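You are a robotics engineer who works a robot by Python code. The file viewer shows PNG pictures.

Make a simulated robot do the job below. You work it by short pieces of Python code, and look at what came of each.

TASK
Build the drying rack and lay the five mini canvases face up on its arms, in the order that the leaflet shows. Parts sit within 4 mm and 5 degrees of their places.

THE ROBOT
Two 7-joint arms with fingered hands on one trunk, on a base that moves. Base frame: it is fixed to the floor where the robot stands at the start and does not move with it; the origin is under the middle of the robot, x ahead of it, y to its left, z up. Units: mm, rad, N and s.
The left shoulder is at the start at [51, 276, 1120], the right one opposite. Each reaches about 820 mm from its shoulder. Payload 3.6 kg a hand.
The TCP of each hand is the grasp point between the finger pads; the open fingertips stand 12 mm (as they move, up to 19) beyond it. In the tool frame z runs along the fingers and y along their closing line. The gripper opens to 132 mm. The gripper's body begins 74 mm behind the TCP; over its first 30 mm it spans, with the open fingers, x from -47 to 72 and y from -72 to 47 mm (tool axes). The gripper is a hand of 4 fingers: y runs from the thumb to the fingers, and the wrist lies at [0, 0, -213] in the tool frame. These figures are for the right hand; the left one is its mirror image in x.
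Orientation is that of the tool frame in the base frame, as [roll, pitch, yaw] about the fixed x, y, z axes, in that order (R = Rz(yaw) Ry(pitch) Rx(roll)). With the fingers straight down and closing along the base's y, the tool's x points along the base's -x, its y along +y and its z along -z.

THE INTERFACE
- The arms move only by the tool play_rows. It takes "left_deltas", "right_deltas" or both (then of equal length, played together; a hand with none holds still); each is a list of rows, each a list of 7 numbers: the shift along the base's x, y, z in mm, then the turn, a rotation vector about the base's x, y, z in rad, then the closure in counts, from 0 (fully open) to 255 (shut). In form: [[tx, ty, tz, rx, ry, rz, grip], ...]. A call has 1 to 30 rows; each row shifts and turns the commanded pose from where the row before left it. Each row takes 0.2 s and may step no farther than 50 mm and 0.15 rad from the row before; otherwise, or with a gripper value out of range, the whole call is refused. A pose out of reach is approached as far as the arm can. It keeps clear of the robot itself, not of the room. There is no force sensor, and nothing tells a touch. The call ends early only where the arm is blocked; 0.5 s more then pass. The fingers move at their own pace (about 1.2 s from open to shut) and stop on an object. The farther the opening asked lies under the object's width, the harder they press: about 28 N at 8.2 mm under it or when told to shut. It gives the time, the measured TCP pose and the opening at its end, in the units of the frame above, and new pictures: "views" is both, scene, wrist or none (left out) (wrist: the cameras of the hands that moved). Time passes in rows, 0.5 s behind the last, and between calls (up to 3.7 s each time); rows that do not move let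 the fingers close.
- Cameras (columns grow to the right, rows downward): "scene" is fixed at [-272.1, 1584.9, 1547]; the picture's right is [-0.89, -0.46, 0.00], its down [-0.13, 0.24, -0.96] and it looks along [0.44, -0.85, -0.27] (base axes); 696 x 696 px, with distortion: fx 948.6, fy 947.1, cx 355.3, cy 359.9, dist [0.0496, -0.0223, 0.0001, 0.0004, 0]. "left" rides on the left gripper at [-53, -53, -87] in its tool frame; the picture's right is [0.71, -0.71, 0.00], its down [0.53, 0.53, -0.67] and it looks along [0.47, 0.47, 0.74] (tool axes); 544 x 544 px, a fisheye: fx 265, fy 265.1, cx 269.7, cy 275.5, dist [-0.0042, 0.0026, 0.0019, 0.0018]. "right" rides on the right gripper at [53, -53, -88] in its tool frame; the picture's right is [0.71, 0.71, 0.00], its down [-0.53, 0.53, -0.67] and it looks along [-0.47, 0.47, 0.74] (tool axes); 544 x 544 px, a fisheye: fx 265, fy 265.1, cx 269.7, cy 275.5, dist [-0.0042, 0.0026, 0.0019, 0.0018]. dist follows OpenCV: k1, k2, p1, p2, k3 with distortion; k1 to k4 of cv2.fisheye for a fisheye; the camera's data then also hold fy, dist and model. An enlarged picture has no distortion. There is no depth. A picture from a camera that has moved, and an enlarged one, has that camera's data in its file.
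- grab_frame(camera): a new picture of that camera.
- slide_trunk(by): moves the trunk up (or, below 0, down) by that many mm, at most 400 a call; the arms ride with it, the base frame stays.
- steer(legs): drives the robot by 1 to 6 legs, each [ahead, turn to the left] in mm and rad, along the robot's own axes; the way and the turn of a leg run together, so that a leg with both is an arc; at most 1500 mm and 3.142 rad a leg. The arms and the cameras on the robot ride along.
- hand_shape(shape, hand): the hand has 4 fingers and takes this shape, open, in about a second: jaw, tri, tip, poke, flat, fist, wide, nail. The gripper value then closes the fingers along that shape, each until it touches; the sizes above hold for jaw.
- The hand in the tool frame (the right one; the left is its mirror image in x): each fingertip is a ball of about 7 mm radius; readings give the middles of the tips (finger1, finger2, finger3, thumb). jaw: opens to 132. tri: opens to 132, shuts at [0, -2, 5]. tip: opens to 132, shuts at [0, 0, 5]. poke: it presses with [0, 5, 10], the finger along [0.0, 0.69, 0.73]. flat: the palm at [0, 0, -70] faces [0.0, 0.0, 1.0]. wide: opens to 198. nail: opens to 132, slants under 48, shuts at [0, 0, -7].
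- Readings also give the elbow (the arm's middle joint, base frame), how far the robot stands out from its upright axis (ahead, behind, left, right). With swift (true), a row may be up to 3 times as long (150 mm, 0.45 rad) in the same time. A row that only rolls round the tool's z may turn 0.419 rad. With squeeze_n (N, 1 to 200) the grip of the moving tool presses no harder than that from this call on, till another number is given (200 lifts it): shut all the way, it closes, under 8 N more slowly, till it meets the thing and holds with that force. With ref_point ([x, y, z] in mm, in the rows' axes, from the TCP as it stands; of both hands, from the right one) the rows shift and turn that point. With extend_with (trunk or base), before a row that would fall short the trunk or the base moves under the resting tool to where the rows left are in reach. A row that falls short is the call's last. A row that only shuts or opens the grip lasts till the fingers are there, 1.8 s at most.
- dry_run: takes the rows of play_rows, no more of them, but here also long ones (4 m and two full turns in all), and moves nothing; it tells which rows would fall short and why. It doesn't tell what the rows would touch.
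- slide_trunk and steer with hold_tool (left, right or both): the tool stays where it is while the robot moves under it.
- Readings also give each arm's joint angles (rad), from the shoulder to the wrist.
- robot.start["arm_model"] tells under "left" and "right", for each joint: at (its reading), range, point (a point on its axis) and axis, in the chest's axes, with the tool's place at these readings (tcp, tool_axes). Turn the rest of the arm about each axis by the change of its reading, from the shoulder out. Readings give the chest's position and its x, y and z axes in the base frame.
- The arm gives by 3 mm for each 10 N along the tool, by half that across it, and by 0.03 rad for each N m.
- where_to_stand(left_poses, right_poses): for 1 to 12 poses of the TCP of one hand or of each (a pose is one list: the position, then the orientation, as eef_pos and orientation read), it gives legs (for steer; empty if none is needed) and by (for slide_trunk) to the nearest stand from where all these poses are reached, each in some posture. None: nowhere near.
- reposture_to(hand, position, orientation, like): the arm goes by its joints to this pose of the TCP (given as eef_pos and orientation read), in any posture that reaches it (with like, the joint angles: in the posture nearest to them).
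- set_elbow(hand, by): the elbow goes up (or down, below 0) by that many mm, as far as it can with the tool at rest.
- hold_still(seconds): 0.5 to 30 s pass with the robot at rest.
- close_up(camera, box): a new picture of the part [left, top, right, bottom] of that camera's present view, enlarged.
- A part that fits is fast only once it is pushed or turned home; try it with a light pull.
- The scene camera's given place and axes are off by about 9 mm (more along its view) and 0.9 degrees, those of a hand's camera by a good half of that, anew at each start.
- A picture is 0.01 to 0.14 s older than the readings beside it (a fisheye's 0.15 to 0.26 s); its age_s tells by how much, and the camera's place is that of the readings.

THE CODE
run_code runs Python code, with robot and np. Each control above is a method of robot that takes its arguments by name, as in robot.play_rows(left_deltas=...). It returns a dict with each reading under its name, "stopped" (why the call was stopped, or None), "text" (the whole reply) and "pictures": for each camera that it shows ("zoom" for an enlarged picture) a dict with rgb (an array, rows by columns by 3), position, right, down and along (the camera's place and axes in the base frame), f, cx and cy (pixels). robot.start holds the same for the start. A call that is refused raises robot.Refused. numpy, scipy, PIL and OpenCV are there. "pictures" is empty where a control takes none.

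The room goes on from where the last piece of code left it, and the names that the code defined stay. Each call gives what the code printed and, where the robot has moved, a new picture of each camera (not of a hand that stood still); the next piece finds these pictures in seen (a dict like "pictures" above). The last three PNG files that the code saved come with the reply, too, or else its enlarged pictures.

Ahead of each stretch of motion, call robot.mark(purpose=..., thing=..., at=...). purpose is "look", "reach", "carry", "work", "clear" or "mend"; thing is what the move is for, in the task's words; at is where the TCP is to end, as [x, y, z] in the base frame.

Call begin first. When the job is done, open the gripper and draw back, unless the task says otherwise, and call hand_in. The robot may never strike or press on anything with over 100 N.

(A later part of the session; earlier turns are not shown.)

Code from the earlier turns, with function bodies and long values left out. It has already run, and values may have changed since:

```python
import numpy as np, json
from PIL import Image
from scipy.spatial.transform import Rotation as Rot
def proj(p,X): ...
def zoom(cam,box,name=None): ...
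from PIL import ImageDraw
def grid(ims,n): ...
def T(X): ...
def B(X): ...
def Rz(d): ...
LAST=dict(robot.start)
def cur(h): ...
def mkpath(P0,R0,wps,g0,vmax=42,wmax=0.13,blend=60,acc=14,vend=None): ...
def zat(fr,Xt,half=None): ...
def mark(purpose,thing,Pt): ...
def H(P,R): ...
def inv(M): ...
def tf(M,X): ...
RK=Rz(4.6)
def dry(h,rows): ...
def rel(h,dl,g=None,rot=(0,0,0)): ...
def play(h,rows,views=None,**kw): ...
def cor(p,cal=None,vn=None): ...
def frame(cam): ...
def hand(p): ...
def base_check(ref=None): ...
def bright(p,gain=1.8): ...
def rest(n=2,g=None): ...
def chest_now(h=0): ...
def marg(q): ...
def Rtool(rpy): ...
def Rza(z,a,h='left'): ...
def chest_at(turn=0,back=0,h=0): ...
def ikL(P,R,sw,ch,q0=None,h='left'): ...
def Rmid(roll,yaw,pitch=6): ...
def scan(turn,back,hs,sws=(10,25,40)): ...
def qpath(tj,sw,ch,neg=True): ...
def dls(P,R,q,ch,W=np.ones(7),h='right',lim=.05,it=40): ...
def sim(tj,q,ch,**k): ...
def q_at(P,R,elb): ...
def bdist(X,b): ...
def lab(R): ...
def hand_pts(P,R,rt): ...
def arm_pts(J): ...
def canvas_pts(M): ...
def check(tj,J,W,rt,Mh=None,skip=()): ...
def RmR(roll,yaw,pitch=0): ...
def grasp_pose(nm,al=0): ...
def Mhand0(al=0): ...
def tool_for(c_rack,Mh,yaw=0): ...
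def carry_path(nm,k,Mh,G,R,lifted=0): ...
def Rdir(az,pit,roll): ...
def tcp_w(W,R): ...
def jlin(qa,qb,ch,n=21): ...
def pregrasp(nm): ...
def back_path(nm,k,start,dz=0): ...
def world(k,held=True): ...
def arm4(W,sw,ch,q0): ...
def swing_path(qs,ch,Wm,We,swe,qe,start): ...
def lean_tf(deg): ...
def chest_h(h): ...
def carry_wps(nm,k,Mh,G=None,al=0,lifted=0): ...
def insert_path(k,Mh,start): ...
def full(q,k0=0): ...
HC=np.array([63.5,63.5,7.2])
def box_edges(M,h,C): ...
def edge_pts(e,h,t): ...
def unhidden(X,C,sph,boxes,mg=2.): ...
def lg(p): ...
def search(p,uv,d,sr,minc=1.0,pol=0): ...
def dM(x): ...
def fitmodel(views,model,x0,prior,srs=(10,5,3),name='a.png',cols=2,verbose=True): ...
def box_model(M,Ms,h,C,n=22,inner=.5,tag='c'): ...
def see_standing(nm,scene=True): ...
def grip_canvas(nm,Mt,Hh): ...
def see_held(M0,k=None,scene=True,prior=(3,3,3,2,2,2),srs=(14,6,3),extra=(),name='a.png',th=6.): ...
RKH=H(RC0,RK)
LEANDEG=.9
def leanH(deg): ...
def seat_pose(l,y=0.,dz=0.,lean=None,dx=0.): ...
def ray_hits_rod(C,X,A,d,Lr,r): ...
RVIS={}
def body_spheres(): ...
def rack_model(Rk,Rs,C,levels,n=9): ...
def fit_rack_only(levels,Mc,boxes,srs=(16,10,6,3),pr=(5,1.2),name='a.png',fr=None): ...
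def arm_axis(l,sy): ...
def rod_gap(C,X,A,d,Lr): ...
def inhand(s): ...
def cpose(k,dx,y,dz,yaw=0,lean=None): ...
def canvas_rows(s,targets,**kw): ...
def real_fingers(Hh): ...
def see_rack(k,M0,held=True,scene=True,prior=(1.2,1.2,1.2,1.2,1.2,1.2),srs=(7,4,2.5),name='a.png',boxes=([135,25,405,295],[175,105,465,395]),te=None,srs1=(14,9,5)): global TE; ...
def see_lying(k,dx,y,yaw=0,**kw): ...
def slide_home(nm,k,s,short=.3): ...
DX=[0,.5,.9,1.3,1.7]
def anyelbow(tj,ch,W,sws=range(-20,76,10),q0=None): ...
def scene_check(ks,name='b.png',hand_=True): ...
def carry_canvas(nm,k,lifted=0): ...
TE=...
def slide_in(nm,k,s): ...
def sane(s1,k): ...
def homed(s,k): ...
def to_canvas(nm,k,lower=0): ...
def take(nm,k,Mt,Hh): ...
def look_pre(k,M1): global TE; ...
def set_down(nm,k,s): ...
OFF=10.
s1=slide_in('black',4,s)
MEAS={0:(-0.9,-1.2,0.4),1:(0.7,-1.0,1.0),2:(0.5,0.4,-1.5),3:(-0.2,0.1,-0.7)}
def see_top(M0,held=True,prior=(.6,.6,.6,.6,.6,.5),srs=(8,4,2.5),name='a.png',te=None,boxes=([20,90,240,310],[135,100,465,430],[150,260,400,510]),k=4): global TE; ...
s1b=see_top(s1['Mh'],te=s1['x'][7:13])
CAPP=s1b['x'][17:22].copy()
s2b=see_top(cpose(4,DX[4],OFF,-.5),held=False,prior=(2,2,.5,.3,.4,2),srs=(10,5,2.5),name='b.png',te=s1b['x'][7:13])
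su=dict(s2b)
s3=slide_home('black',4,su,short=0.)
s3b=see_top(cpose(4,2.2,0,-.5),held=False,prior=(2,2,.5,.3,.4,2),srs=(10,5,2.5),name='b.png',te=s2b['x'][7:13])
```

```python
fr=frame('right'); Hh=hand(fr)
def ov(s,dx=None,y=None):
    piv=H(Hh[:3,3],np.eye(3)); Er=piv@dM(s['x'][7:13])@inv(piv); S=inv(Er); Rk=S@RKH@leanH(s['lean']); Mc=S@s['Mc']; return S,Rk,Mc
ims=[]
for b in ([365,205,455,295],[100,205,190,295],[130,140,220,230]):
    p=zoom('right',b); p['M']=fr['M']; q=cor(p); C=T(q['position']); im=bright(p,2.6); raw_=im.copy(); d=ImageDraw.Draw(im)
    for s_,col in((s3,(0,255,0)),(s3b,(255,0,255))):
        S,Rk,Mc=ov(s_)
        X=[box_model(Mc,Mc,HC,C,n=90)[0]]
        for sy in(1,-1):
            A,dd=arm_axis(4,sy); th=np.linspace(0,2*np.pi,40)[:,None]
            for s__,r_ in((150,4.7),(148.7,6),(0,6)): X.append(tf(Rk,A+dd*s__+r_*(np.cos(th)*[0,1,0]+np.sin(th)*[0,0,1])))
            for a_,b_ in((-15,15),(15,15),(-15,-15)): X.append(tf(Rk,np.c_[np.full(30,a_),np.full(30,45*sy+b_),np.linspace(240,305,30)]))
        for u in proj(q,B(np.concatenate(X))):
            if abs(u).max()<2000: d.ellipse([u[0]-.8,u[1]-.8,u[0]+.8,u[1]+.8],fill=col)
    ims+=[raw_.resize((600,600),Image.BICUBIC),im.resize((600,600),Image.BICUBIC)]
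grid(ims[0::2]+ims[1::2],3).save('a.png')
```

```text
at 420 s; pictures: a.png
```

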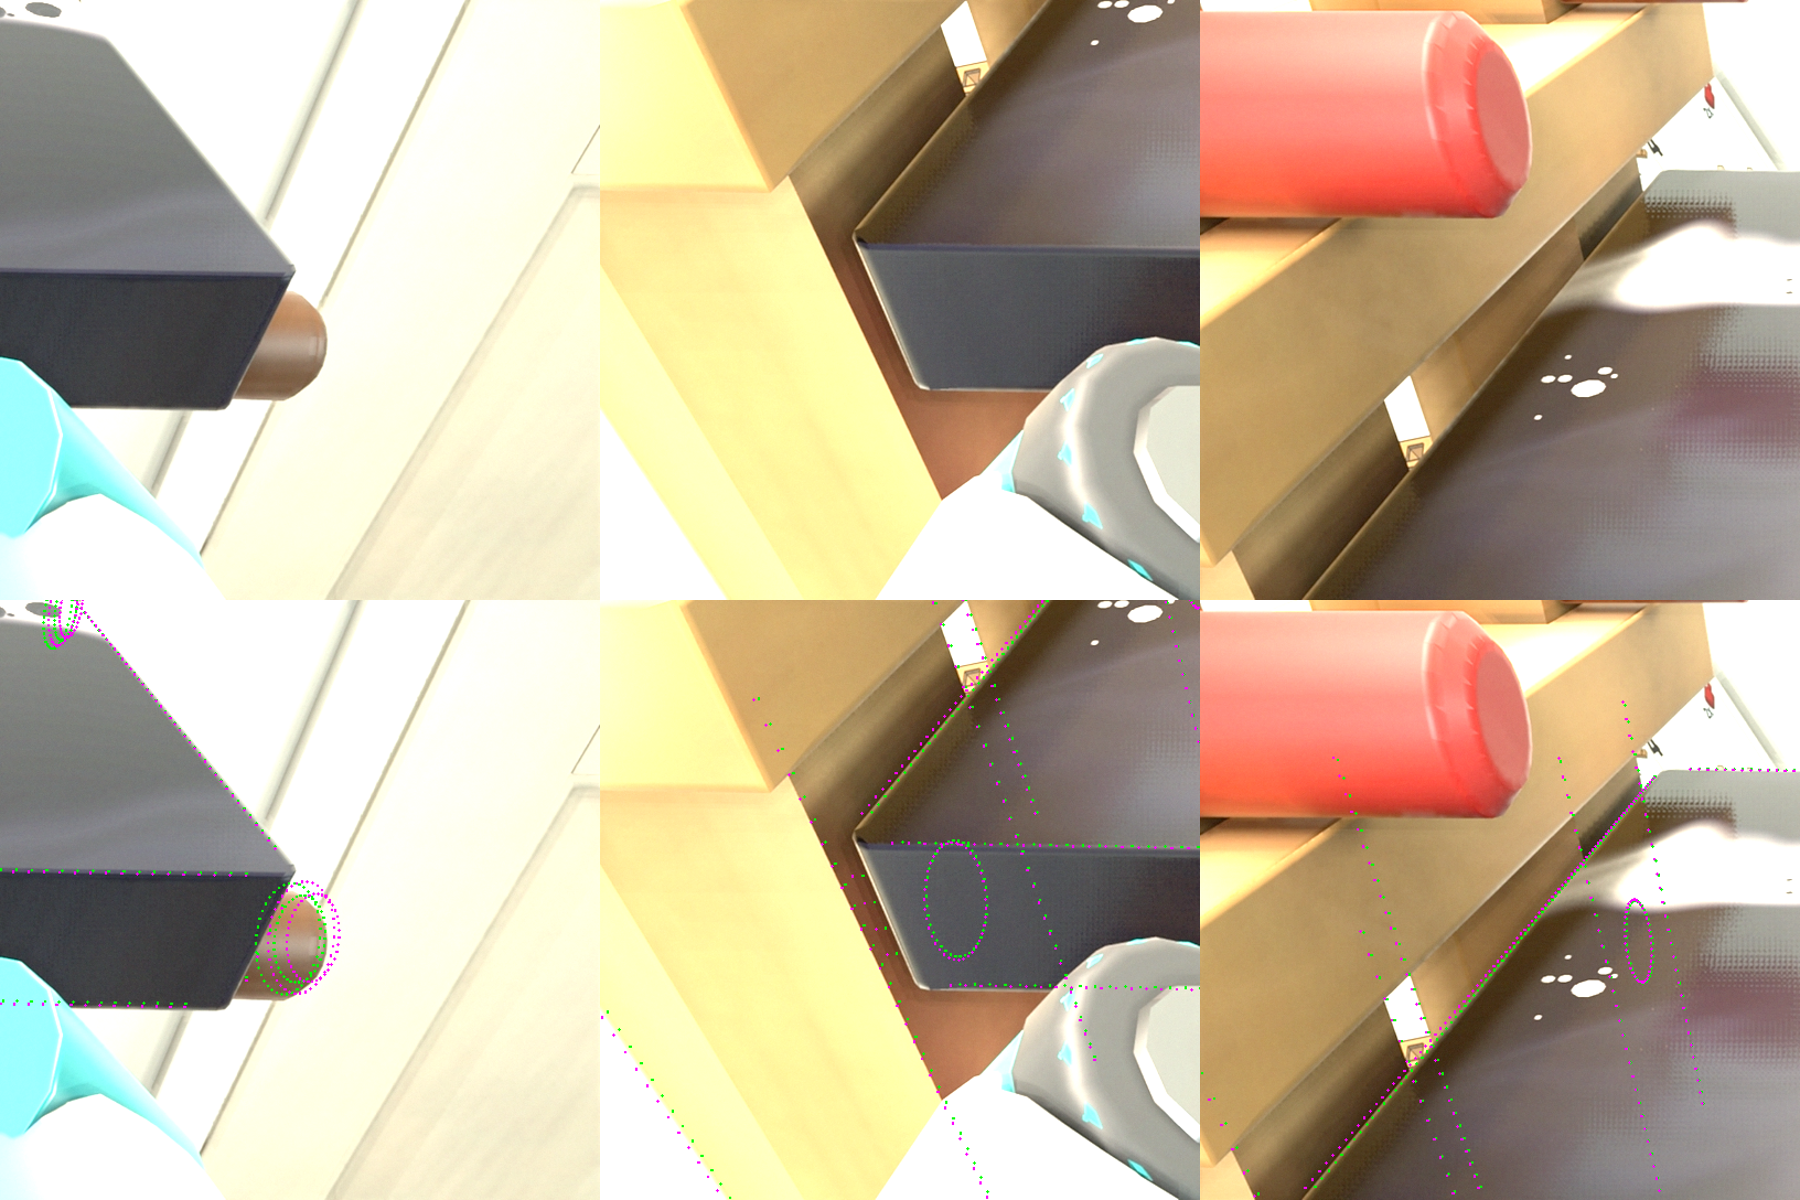

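```python
P0=cur('right')[0]
mark('work','black canvas slid home',P0+RK@[-.6,-1.5,0])
r=play('right',[rel('right',RK@[-.6,-1.5,0])]+rest(2),views='none')
print('went',(RK.T@(cur('right')[0]-P0)).round(2))
TE=s3['x'][7:13]*.8
s4=see_lying(4,2.4,0,1.4)
s4b=see_top(cpose(4,2.4,0,-.5,1.4),held=False,prior=(2,2,.5,.3,.4,2),srs=(7,4,2.5),name='b.png',te=s3b['x'][7:13])
```

```text
t 420.3 P [ 697.6 -303.7 1134. ] w 0.0 elb [ 577. -187. 1387.] 
went [-1.41 -2.22  0.4 ]
  fit ['115/134 0.13', '118/134 0.15', '43/47 0.31']
  canvas vs seat [ 2.45 -0.3  -0.11 -0.05 -0.58  1.94] thick 14.6 lean 0.89 tool err [-1.33  1.94  2.77 -0.12  0.25  0.06] sd [0.39 0.38 0.25 0.15 0.22 0.3 ]
  TCP vs canvas [ 0.58 78.94  0.42]
  fit ['175/380 0.33', '243/380 0.33', '85/380 0.54', '118/275 0.43']
  canvas vs seat [ 2.89 -1.37 -0.78 -0.02 -0.54  1.67] thick 14.6 lean 0.93 tool err [-0.68  0.85  2.08 -0.09  0.24 -0.17] sd [0.37 0.32 0.16 0.09 0.15 0.2 ] [0.47 0.23 0.21 0.08 0.14 0.16]
  scene shift [0.58 0.37 0.27] cap [ 1.01 -1.17 -0.23  0.14  0.14] low [ 0.  -0.6 -0.3 -0.   0.6 -0.1  0.7  0.4 -0.1  0.   0.  -0. ]
at 420 s; pictures: scene, a.png, b.png
```

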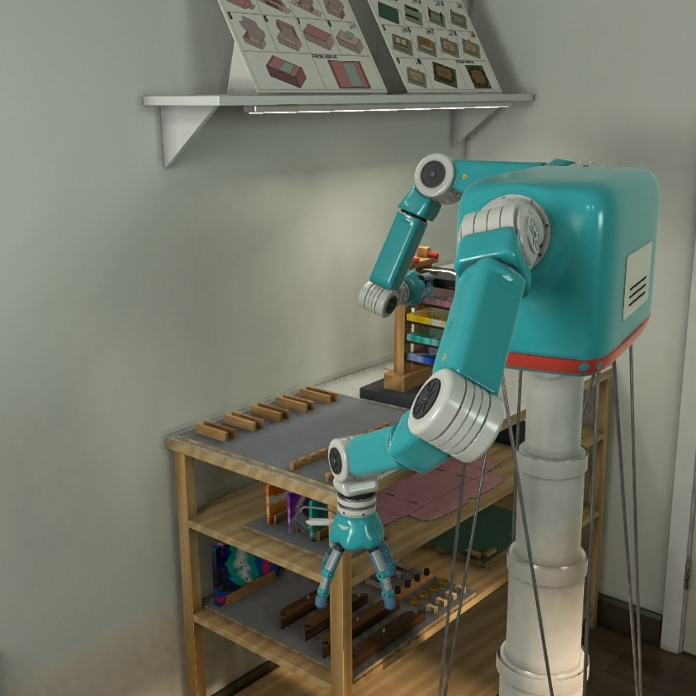

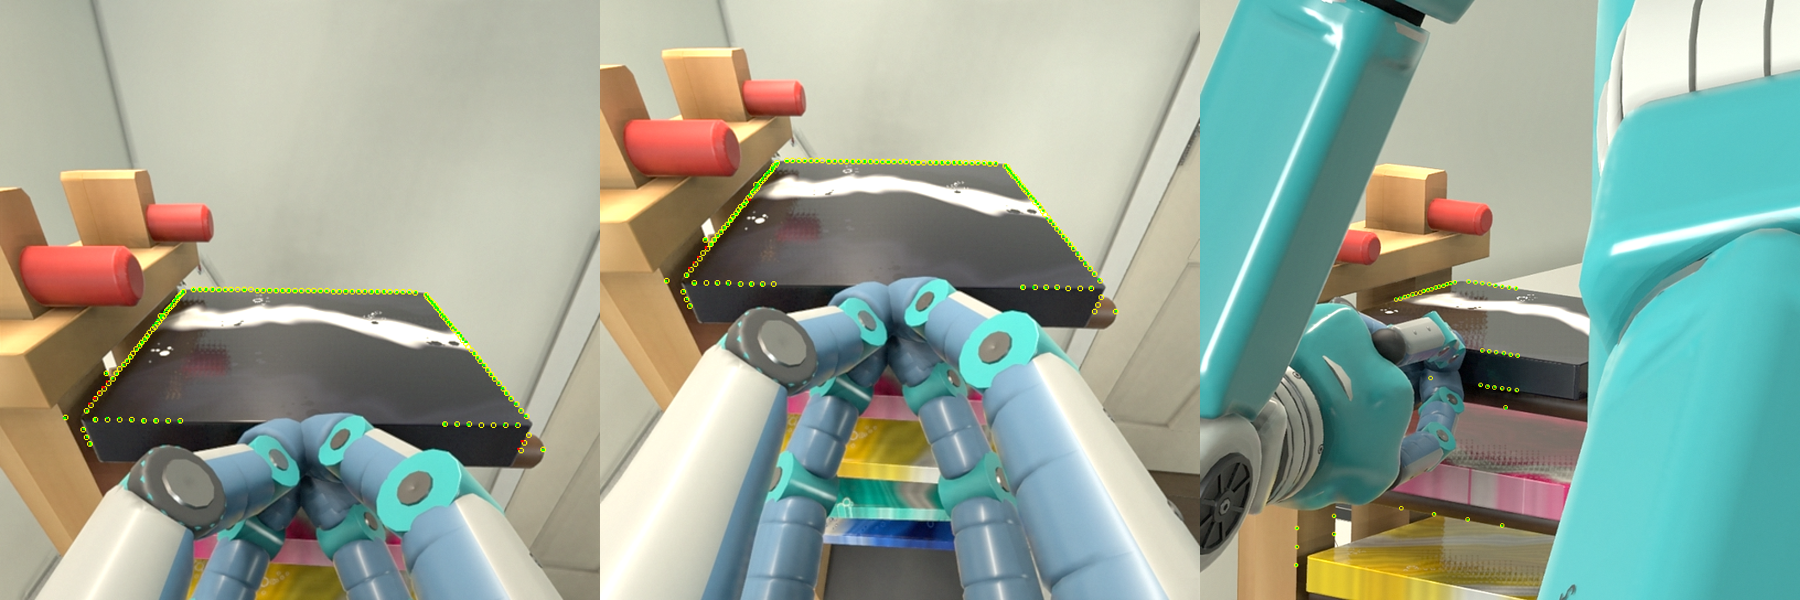

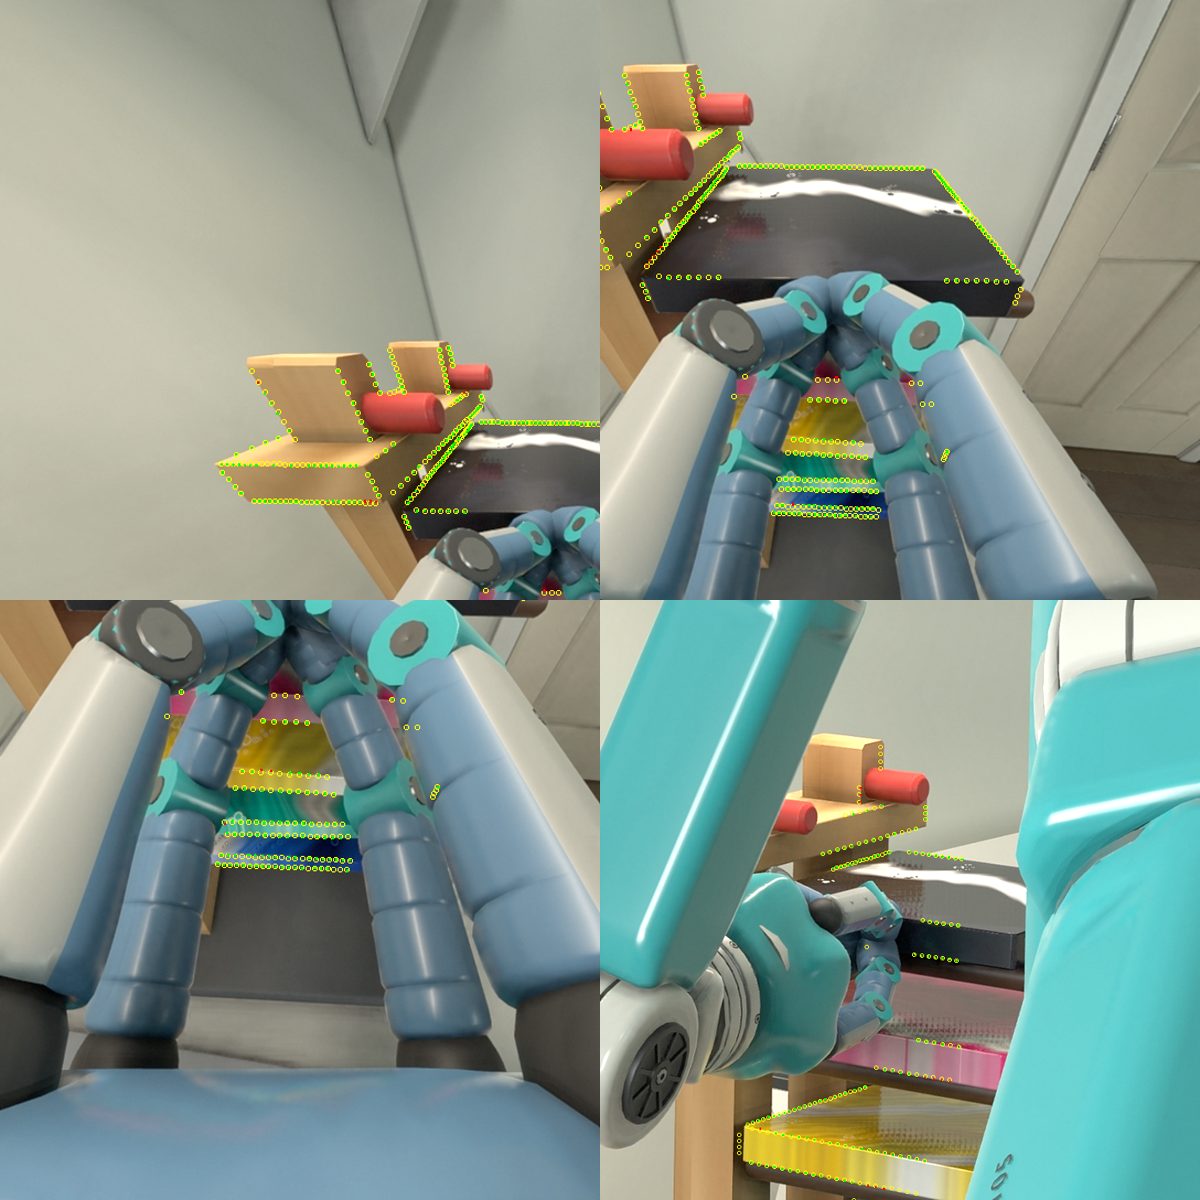

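```python
P0,R0=cur('right')
w1=P0+RK@[-3,45,0]; w2=P0+RK@[-28,180,0]; R2=Rz(8)@R0
rows,tj=mkpath(P0,R0,[(w1,R0,215),(w2,R2,0)],255,blend=30,acc=12,vend=9)
for r_,(P,R) in zip(rows,tj): print(np.round(r_,2),(RK.T@(P-P0)).round(0), check([(P,R)],None,world(5,False),7+66*(255-r_[6])/255))
print(anyelbow(tj,chest_now(),world(5,False))); print(dry('right',rows))
```

```text
[  0.61   8.38   0.     0.     0.     0.   248.  ] [-1.  8.  0.] {'hand': (8.2, 'in_black', 0)}
[  1.44  20.35   0.     0.    -0.     0.   229.  ] [-2. 29.  0.] {'hand': (28.5, 'in_black', 0)}
[  0.49  32.34   0.    -0.    -0.     0.02 190.  ] [-6. 61.  0.] {'hand': (60.3, 'in_black', 0)}
[ -1.77  41.96   0.     0.     0.     0.04 124.  ] [-14. 102.   0.] {'hand': (99.4, 'in_pink', 0)}
[-1.45 33.27  0.    0.    0.    0.03 72.  ] [-20. 135.   0.] {'hand': (129.5, 'in_pink', 0)}
[-1.06 24.28  0.    0.   -0.    0.02 34.  ] [-24. 159.   0.] {'hand': (151.4, 'in_pink', 0)}
[-0.67 15.29  0.   -0.    0.    0.02 10.  ] [-27. 174.   0.] {'hand': (165.3, 'in_pink', 0)}
[-0.27  6.29  0.   -0.   -0.    0.01  0.  ] [-28. 180.   0.] {'hand': (171.0, 'in_pink', 0)}
(164, 'in_black', 0, 60)
8 rows; every row is in reach
True
at 420 s; pictures: scene
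```

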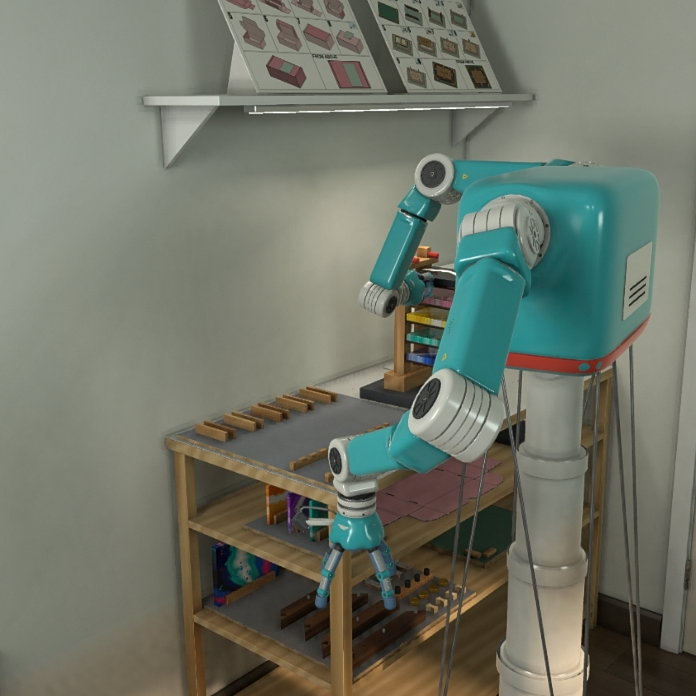

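```python
rows[0][6]=255; rows[1][6]=240
mark('clear','drying rack',w2)
r=play('right',rows+rest(2),views='none')
print(LAST['right_joint angles'])
out=scene_check([0,1,2,3,4]); print(base_check())
```

```text
t 427.2 P [ 656.7 -125.  1136.3] w 0.0 elb [ 537.  -62. 1375.] 
[1.737, 0.065, -2.442, 1.293, 1.705, -2.016, -1.045]
  fit ['72/88 0.26']
   blue vs seat [-1.28 -1.26 -0.65  0.01 -0.72 -0.59] sd [0.73 1.09 0.31 0.18 0.23 0.55] lean 0.91 shift [ 0.1  0.1 -0.1]
  fit ['88/109 0.26']
   green vs seat [ 0.44 -0.41 -0.62 -0.06 -0.76  1.1 ] sd [0.72 1.11 0.3  0.18 0.2  0.49] lean 0.92 shift [ 0.1  0.1 -0.1]
  fit ['115/124 0.15']
   yellow vs seat [ 0.59  0.3  -0.68 -0.01 -0.85 -1.28] sd [0.73 1.14 0.29 0.17 0.18 0.5 ] lean 0.93 shift [ 0.1  0.1 -0. ]
  fit ['117/136 0.17']
   pink vs seat [ 0.25 -0.61 -0.6   0.04 -0.73 -0.95] sd [0.76 1.2  0.29 0.17 0.17 0.52] lean 0.92 shift [ 0.1  0.1 -0. ]
  fit ['121/139 0.30']
   black vs seat [ 2.47 -0.26 -0.47  0.04 -0.64  2.11] sd [0.81 1.22 0.27 0.07 0.14 0.25] lean 0.9 shift [0.1 0.  0.2]
[-0.59, -0.54, 0.94, 0.34, -0.17]
at 427 s; pictures: scene, right, b.png
```

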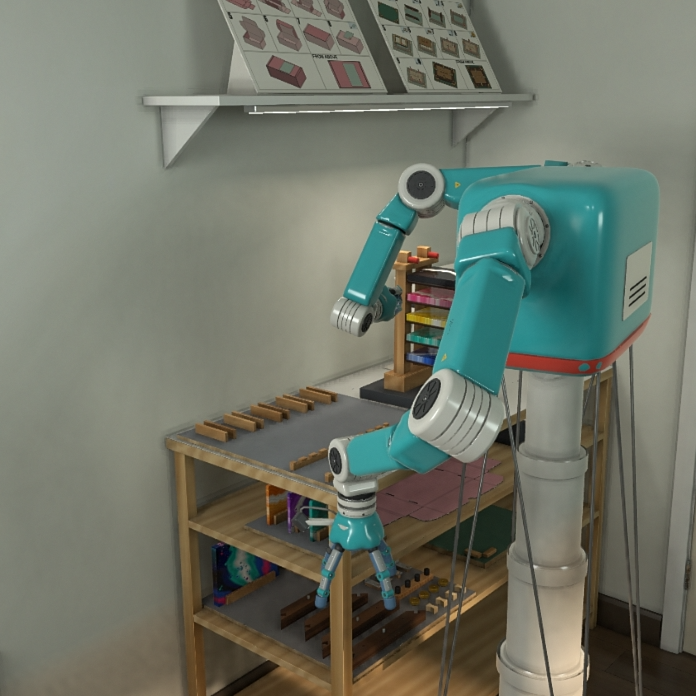

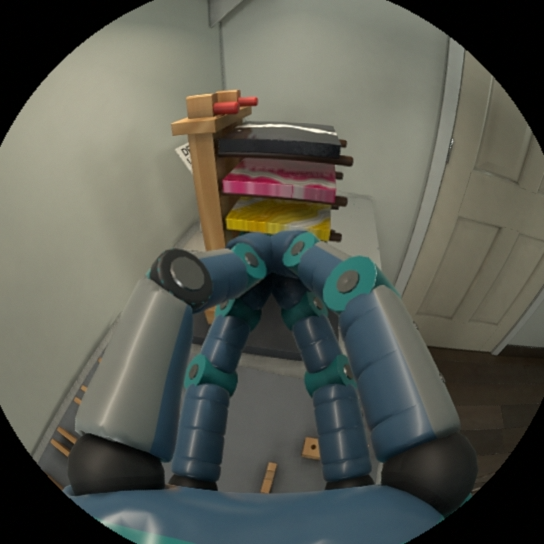

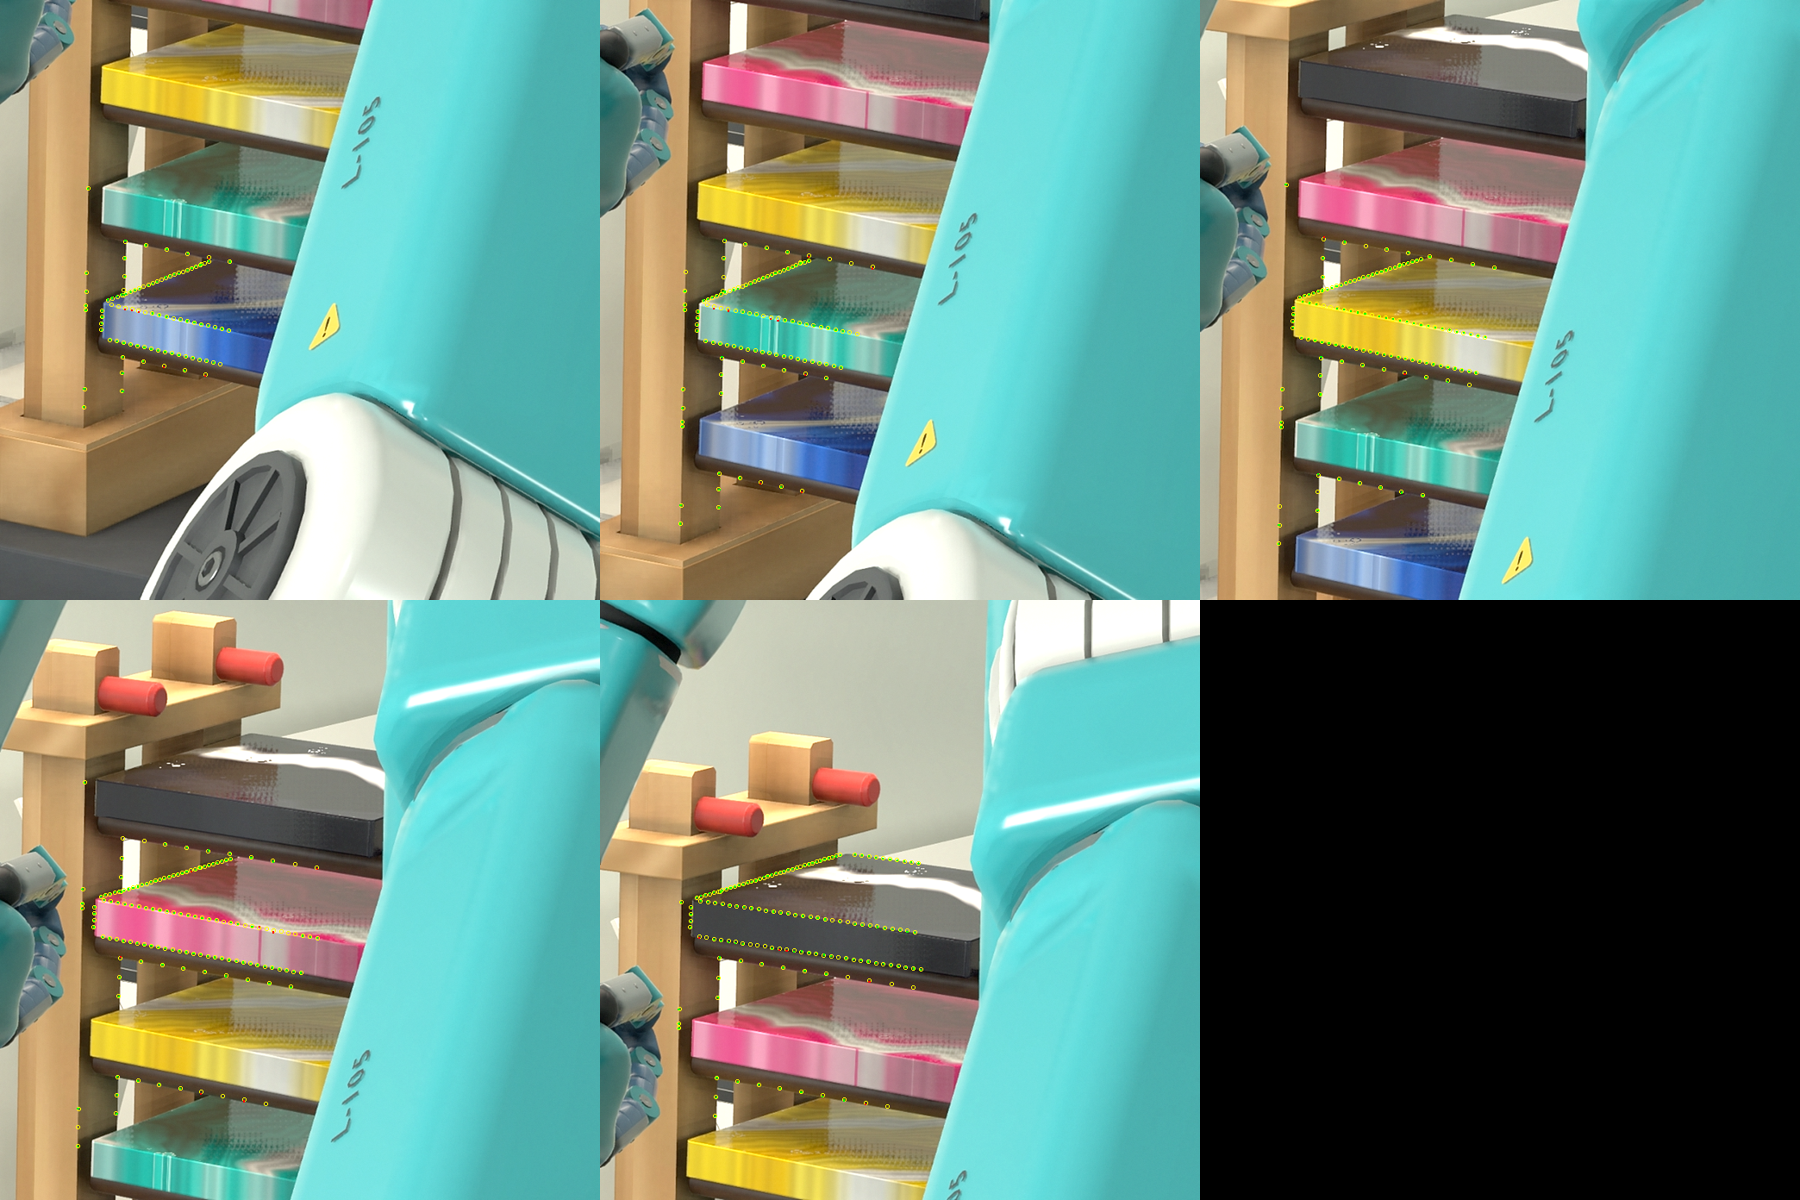

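```python
mark('clear','drying rack',cur('right')[0])
r=play('right',[rel('right',[0,0,0],g=0)],views='none')
print({k:LAST[k] for k in LAST if 'open' in k or 'width' in k})
fr=frame('right'); ims=[]
for b in ([150,70,390,310],[180,190,380,390]):
    p=zoom('right',b); ims.append(bright(p,1.3).resize((850,850),Image.BICUBIC))
grid(ims,2).save('a.png')
```

```text
t 428.1 P [ 656.7 -125.  1136.3] w 132.0 elb [ 537.  -62. 1375.] 
{'left_gripper_width': 132.0, 'right_gripper_width': 132.0}
at 428 s; pictures: scene, right, a.png
```

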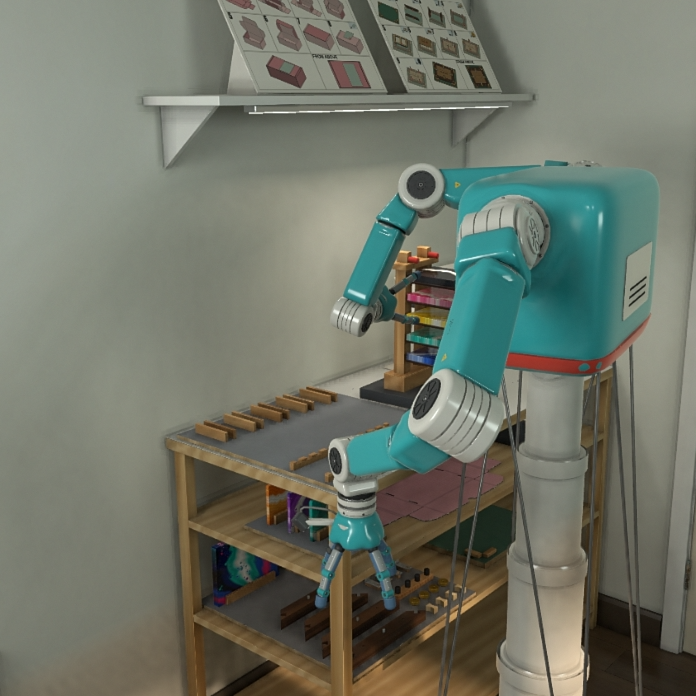

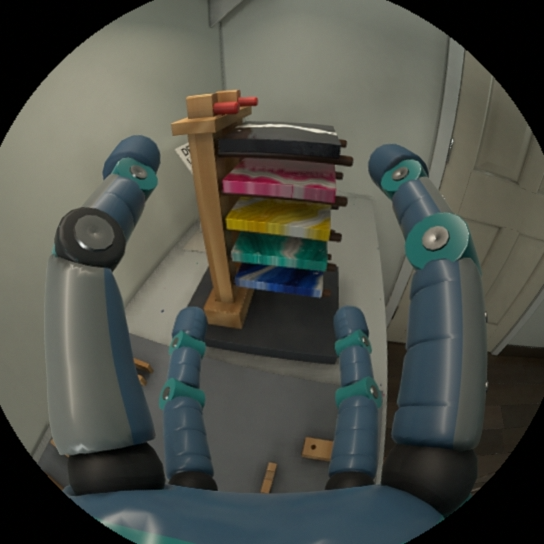

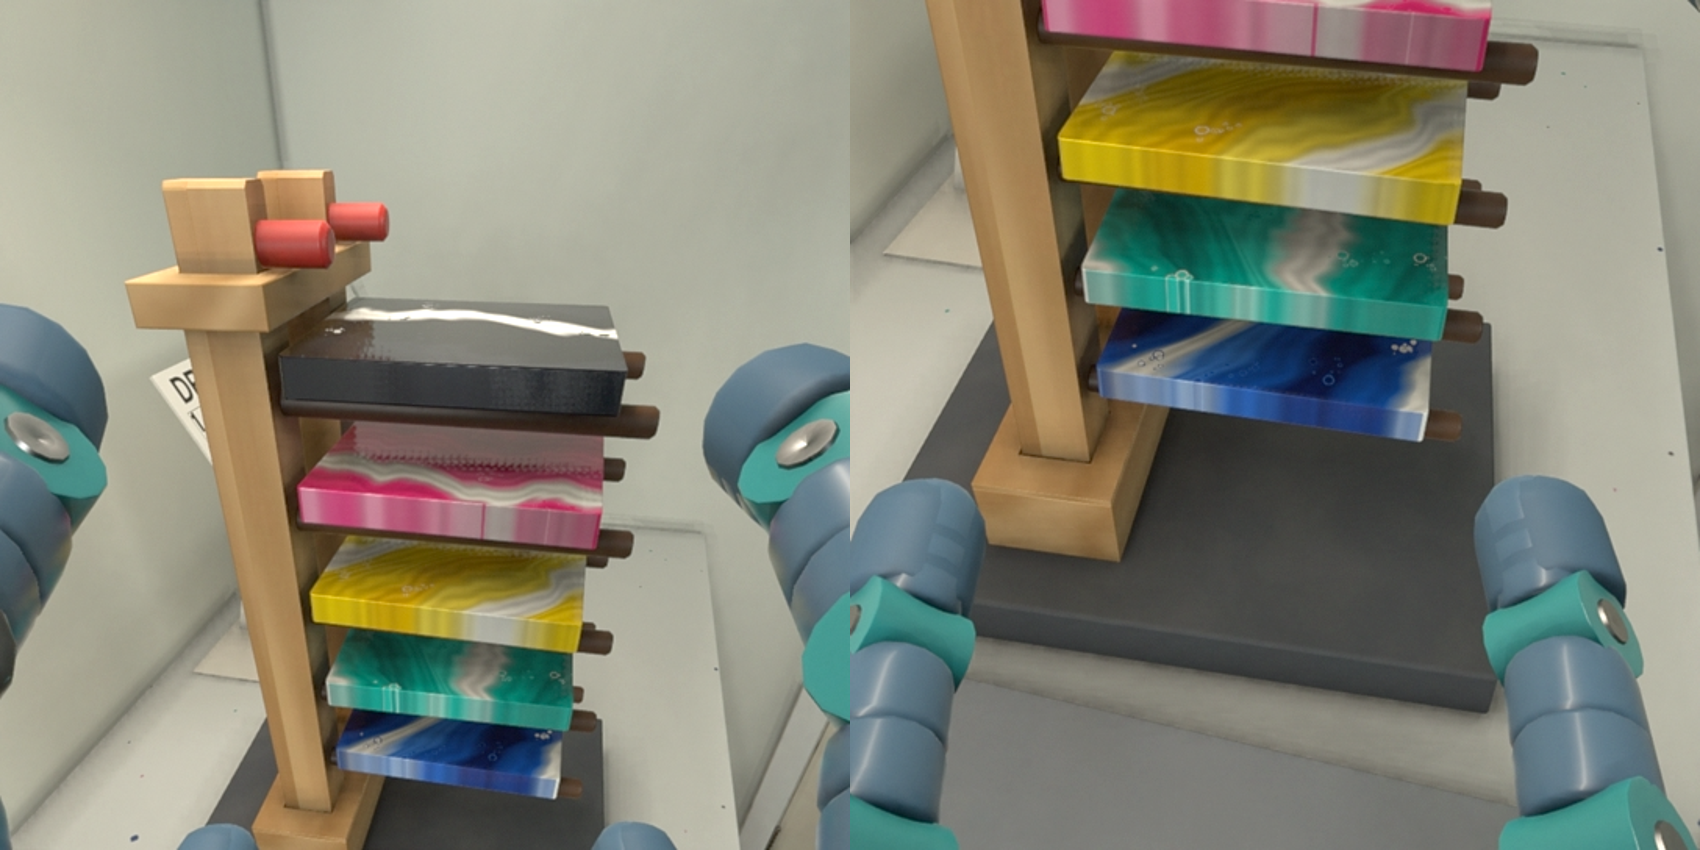

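```python
res5=[]
MEAS[4]=(2.5,-.4,2.)
for k in range(5):
    fr=frame('right'); Hh=hand(fr); c=proj(cor(zoom('right',[150,70,390,330])|{'M':fr['M']}),B(seat_pose(k)[:3,3]))
    TE=np.array([-1,1.7,2.5,0,.2,0.])
    yc=[275,250,215,180,145][k]
    s_=see_rack(k,cpose(k,*MEAS[k][:2],-.5,MEAS[k][2]),held=False,prior=(2,2,.5,.3,.4,2),srs=(7,4,2.5),boxes=([170,90,380,300] if k>1 else [180,140,390,350],[195,yc-85,365,yc+85]),name=None)
    res5.append(s_)
grid([s_['ims'][1] for s_ in res5],3).save('a.png')
from PIL import Image
a=Image.fromarray(robot.start['pictures']['scene']['rgb']); b=Image.fromarray(frame('scene')['rgb'])
grid([a.crop((130,220,640,696)).resize((900,840),Image.BICUBIC),b.crop((130,220,640,696)).resize((900,840),Image.BICUBIC)],2).save('b.png')
```

```text
fit ['154/250 0.53', '124/250 0.66', '90/142 0.52']
  canvas vs seat [-1.83 -1.33  0.28 -0.14  0.29 -1.44] thick 15.4 lean 1.0 tool err [-7.11  0.86  0.18 -0.29 -0.09  1.05] sd [0.26 0.41 0.29 0.19 0.19 0.19]
  fit ['177/297 0.62', '149/297 0.70', '101/168 0.49']
  canvas vs seat [ 0.4   0.8  -0.05 -0.52  0.09  1.31] thick 15.2 lean 0.94 tool err [-1.95 -2.4   7.19  1.61  0.78  0.25] sd [0.22 0.41 0.22 0.13 0.14 0.18]
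  fit ['156/248 0.40', '157/248 0.48', '113/158 0.25']
  canvas vs seat [ 0.86  1.62 -0.72  0.48 -0.8  -0.71] thick 15.3 lean 0.92 tool err [-4.    1.93  1.06 -0.23  0.22  0.36] sd [0.28 0.41 0.2  0.11 0.13 0.23]
  fit ['139/192 0.26', '147/192 0.29', '113/139 0.31']
  canvas vs seat [-0.16  0.23 -0.23  0.1  -0.48 -1.22] thick 15.5 lean 0.94 tool err [-3.14  1.41  4.1   0.59  0.32  0.11] sd [0.29 0.4  0.19 0.13 0.11 0.21]
  fit ['203/223 0.22', '206/223 0.22', '100/128 0.48']
  canvas vs seat [ 3.13  1.27  0.06  0.03 -0.17  1.83] thick 14.8 lean 0.93 tool err [-2.37  2.    1.59 -0.12  0.48 -0.03] sd [0.34 0.52 0.19 0.08 0.12 0.18]
at 428 s; pictures: a.png, b.png
```

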